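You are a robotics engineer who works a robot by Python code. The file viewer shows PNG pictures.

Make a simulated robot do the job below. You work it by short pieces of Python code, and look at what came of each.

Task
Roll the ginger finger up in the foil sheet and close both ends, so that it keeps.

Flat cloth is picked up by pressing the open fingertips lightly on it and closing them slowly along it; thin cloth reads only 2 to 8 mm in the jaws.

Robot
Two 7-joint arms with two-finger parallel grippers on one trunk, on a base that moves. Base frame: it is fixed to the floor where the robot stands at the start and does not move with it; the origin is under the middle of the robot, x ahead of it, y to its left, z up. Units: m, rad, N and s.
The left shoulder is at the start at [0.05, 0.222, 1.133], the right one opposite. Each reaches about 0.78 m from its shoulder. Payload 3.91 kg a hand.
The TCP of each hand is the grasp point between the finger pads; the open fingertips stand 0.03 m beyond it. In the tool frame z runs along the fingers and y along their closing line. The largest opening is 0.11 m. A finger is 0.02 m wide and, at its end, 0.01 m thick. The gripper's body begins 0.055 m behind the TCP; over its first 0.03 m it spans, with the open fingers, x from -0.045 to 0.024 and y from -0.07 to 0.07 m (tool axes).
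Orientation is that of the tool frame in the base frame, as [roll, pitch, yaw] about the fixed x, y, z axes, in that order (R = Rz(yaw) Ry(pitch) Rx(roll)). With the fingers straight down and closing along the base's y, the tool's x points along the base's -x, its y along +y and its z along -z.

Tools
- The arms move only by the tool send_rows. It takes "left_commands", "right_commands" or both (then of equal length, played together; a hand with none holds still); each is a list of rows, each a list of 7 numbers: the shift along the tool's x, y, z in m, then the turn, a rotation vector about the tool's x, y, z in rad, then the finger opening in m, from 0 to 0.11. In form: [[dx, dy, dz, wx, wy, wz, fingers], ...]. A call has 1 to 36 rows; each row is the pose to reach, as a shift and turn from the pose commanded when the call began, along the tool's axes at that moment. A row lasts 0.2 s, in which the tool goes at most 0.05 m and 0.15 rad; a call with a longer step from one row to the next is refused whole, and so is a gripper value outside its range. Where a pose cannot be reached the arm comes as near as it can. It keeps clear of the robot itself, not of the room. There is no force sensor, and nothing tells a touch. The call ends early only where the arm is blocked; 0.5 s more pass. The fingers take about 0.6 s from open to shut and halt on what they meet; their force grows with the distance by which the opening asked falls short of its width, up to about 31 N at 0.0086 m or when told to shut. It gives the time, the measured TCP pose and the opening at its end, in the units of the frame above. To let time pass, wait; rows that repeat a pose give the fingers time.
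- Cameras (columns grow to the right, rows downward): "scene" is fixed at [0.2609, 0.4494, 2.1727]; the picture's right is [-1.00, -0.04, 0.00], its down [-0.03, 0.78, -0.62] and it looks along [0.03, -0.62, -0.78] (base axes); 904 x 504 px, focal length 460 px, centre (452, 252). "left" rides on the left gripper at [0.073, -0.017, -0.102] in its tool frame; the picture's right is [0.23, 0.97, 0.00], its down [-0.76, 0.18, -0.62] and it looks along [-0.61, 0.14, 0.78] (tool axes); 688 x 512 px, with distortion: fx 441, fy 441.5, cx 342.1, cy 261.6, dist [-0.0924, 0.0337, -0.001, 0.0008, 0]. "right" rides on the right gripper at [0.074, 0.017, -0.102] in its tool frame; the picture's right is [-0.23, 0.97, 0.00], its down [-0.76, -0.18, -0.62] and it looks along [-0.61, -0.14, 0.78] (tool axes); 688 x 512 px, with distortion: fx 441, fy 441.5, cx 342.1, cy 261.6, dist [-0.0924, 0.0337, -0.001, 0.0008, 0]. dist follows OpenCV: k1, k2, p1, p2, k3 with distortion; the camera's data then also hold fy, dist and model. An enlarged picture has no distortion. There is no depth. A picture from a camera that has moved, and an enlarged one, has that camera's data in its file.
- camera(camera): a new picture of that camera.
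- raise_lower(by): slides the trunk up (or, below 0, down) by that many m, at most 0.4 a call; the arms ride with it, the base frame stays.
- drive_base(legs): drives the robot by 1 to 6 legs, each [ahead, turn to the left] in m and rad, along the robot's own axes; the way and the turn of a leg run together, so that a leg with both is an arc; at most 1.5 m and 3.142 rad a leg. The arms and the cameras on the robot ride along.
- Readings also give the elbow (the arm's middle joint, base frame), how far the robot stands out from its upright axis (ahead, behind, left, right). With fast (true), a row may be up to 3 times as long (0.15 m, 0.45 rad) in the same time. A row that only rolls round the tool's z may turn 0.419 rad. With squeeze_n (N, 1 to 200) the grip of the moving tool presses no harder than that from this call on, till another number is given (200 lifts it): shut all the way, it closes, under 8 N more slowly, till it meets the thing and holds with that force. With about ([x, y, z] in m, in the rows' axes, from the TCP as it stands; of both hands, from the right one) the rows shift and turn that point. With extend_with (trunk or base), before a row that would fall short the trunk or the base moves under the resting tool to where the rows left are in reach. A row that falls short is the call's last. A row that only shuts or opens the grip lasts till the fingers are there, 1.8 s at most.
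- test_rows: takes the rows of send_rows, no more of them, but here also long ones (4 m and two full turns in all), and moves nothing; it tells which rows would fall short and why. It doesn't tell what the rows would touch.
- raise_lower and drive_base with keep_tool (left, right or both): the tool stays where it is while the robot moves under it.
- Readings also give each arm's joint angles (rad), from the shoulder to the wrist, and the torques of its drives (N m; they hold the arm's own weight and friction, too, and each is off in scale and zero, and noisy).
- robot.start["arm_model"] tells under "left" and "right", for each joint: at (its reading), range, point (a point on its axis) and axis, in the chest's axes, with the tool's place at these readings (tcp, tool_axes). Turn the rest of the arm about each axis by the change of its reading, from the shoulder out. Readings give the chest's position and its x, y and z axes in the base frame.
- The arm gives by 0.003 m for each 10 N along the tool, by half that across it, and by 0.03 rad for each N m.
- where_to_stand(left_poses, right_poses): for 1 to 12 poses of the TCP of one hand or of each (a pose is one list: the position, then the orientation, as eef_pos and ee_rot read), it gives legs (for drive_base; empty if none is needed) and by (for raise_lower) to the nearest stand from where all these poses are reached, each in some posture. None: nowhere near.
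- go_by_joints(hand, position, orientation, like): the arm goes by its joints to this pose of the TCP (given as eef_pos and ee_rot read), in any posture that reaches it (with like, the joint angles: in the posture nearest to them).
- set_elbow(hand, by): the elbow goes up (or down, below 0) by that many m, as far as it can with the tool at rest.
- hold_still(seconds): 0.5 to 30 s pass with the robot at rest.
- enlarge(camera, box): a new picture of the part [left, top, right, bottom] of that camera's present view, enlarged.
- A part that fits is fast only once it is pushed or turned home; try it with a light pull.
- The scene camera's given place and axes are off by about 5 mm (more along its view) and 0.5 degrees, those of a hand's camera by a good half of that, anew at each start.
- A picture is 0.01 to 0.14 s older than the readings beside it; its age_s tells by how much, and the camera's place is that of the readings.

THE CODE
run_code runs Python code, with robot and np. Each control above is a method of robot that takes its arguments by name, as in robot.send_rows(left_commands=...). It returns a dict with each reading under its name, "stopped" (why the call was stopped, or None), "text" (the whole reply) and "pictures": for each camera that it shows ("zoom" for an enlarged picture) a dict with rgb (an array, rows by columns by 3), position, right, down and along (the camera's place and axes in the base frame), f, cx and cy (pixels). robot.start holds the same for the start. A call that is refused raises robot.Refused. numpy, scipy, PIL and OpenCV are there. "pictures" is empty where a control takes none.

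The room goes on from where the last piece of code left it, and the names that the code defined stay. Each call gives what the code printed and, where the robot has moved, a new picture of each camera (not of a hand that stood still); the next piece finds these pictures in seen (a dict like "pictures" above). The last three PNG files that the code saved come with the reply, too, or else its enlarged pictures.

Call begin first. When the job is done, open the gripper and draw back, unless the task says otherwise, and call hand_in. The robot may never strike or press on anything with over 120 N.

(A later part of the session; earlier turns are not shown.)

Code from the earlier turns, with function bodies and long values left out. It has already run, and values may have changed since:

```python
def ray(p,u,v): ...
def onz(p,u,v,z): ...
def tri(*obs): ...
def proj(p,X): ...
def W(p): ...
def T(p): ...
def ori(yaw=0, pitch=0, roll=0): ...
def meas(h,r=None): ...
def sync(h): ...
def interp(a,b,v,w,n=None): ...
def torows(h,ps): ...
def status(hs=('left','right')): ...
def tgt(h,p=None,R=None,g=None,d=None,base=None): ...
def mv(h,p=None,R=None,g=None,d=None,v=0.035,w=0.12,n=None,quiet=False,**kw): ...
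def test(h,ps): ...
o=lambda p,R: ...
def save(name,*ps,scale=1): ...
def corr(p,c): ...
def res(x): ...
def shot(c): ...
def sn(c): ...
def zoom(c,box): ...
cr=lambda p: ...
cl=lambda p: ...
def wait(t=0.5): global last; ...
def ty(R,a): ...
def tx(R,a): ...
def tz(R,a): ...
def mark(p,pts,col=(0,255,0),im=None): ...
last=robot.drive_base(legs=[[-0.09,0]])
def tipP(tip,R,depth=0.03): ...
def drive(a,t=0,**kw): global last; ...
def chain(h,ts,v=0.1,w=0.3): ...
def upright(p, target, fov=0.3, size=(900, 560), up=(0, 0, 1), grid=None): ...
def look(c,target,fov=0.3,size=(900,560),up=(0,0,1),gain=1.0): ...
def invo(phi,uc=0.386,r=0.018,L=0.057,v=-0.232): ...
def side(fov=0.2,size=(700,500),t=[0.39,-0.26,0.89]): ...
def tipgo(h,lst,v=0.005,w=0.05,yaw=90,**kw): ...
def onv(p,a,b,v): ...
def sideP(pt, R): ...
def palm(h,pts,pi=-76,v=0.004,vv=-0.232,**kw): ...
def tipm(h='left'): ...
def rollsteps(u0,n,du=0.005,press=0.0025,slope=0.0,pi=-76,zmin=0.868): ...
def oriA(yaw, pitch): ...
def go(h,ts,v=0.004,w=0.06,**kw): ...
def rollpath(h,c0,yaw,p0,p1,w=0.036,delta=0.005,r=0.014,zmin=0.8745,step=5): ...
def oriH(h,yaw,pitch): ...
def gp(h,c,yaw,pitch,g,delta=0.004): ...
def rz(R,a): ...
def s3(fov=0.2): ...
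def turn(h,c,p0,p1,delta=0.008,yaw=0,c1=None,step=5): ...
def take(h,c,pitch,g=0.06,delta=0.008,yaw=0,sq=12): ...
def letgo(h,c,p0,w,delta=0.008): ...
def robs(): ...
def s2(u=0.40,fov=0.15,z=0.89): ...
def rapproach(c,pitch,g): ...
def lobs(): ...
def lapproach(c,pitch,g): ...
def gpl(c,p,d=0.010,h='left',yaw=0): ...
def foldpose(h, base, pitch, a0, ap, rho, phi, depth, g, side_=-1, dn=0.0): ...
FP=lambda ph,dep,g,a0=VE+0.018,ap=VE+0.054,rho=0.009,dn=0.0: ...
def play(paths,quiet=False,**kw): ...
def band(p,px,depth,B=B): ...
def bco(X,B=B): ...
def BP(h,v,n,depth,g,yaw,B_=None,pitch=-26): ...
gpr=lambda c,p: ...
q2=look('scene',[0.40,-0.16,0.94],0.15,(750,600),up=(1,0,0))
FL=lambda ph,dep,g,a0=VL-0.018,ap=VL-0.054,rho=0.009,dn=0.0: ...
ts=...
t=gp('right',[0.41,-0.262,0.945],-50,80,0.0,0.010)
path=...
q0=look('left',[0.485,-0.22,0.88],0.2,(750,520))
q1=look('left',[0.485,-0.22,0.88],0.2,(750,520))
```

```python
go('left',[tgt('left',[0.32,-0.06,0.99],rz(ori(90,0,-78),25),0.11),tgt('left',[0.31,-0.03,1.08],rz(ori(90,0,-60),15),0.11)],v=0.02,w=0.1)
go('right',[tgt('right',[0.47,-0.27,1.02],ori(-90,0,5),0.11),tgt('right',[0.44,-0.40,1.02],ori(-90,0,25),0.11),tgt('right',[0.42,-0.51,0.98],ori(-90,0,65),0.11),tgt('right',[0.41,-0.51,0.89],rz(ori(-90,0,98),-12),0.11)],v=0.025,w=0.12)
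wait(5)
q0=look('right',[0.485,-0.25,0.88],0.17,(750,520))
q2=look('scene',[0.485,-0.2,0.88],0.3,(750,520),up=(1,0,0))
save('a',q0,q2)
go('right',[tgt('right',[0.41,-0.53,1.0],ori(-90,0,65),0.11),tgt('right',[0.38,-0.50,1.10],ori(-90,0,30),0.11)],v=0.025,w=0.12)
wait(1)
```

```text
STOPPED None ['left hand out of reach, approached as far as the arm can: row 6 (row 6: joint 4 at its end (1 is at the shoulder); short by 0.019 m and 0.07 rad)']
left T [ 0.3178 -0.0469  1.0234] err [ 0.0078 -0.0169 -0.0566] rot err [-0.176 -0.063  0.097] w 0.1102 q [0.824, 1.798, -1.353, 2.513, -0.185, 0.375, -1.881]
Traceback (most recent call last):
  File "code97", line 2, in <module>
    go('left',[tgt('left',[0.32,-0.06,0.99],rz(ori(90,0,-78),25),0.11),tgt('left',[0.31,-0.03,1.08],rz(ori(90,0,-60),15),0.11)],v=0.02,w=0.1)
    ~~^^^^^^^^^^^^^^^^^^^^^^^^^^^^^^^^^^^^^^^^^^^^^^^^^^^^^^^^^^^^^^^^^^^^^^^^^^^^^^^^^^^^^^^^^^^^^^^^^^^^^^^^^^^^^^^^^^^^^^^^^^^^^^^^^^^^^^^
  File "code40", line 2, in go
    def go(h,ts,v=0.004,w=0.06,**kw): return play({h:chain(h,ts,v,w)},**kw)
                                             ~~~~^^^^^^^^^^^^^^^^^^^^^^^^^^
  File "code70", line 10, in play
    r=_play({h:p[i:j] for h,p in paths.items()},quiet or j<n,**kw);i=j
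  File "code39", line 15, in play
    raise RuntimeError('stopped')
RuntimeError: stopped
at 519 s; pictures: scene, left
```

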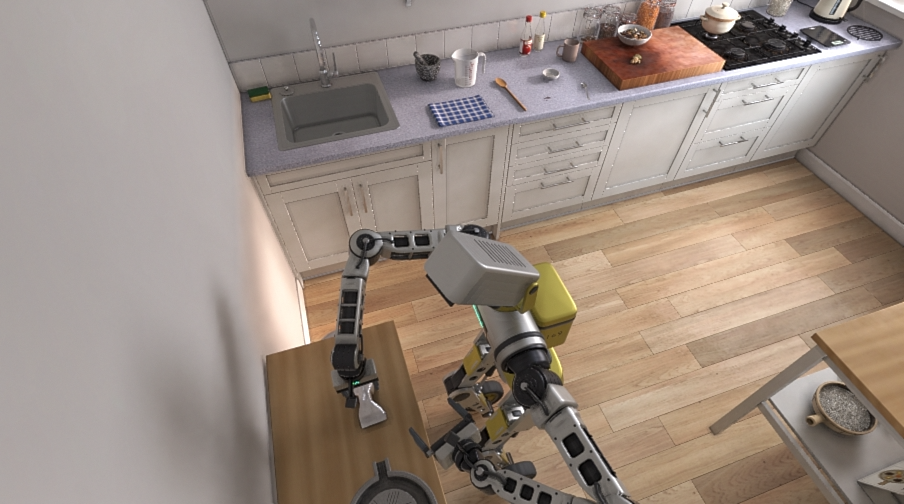

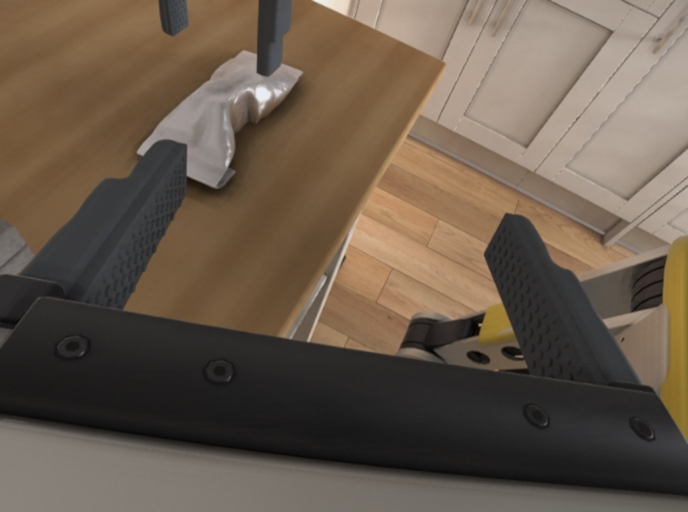

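```python
go('left',[tgt('left',[0.36,-0.04,1.07],rz(ori(90,0,-45),8),0.11),tgt('left',[0.37,-0.02,1.13],ori(90,0,-15),0.11)],v=0.02,w=0.1)
go('right',[tgt('right',[0.47,-0.27,1.02],ori(-90,0,5),0.11),tgt('right',[0.44,-0.40,1.02],ori(-90,0,25),0.11),tgt('right',[0.42,-0.51,0.98],ori(-90,0,65),0.11),tgt('right',[0.41,-0.51,0.89],rz(ori(-90,0,98),-12),0.11)],v=0.025,w=0.12)
wait(5)
q0=look('right',[0.485,-0.25,0.88],0.17,(750,520))
q2=look('scene',[0.485,-0.2,0.88],0.3,(750,520),up=(1,0,0))
save('a',q0,q2)
go('right',[tgt('right',[0.41,-0.53,1.0],ori(-90,0,65),0.11),tgt('right',[0.41,-0.50,1.10],ori(-90,0,30),0.11)],v=0.025,w=0.12)
wait(1)
```

```text
left T [ 0.3704 -0.0178  1.1327] err [0.0004 0.0022 0.0027] rot err [-0.005 -0.005  0.   ] w 0.1102 q [1.403, 1.04, -0.824, 2.159, -1.18, 1.862, -0.356]
right T [ 0.4079 -0.5105  0.8895] err [-0.0021 -0.0005 -0.0005] rot err [ 0.    -0.001 -0.002] w 0.11 q [0.885, 1.164, -1.803, 1.3, 0.342, 1.436, -2.529]
right T [ 0.4102 -0.5     1.1011] err [0.0002 0.     0.0011] rot err [-0.006 -0.001 -0.001] w 0.11 q [1.705, 1.374, -1.442, 1.946, -1.023, 1.504, -0.951]
at 536 s; pictures: scene, right, left, a.png
```

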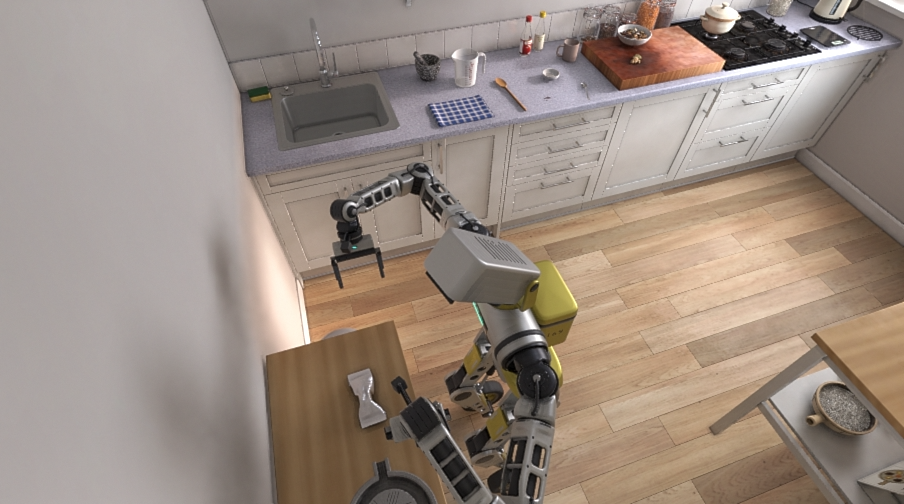

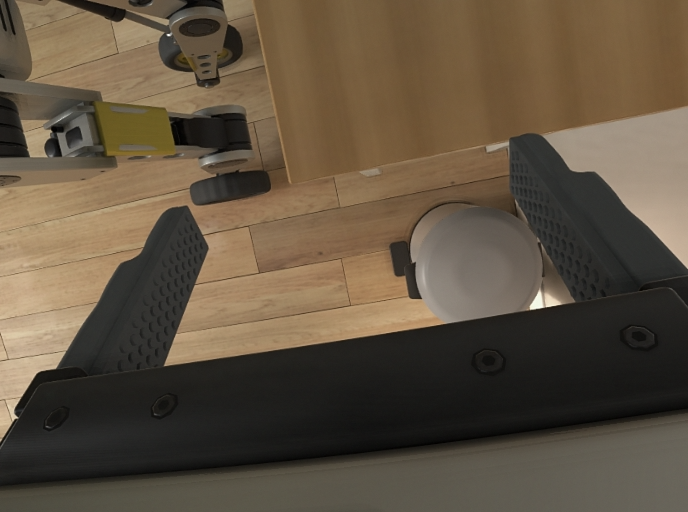

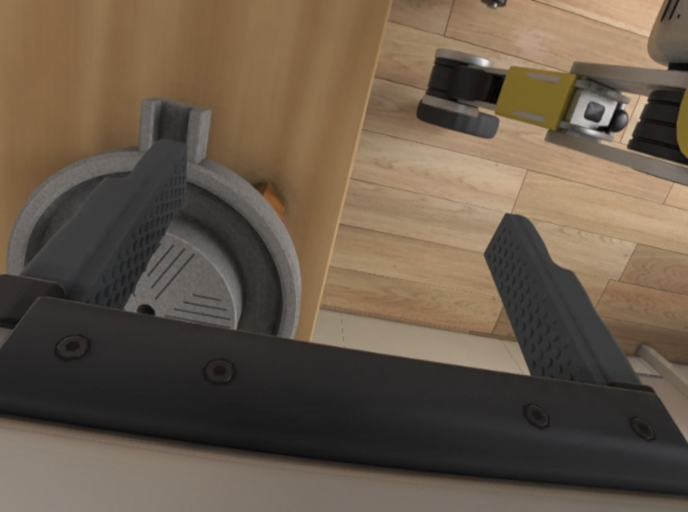

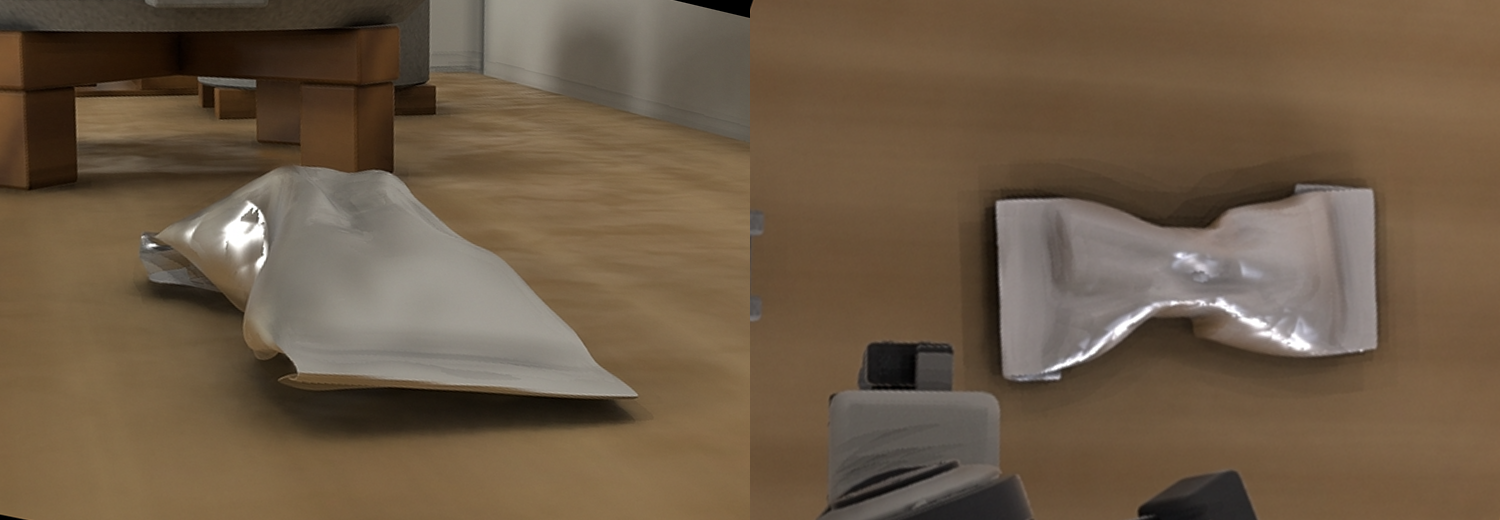

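Request:
hand_in()

```text
Handed in.
```

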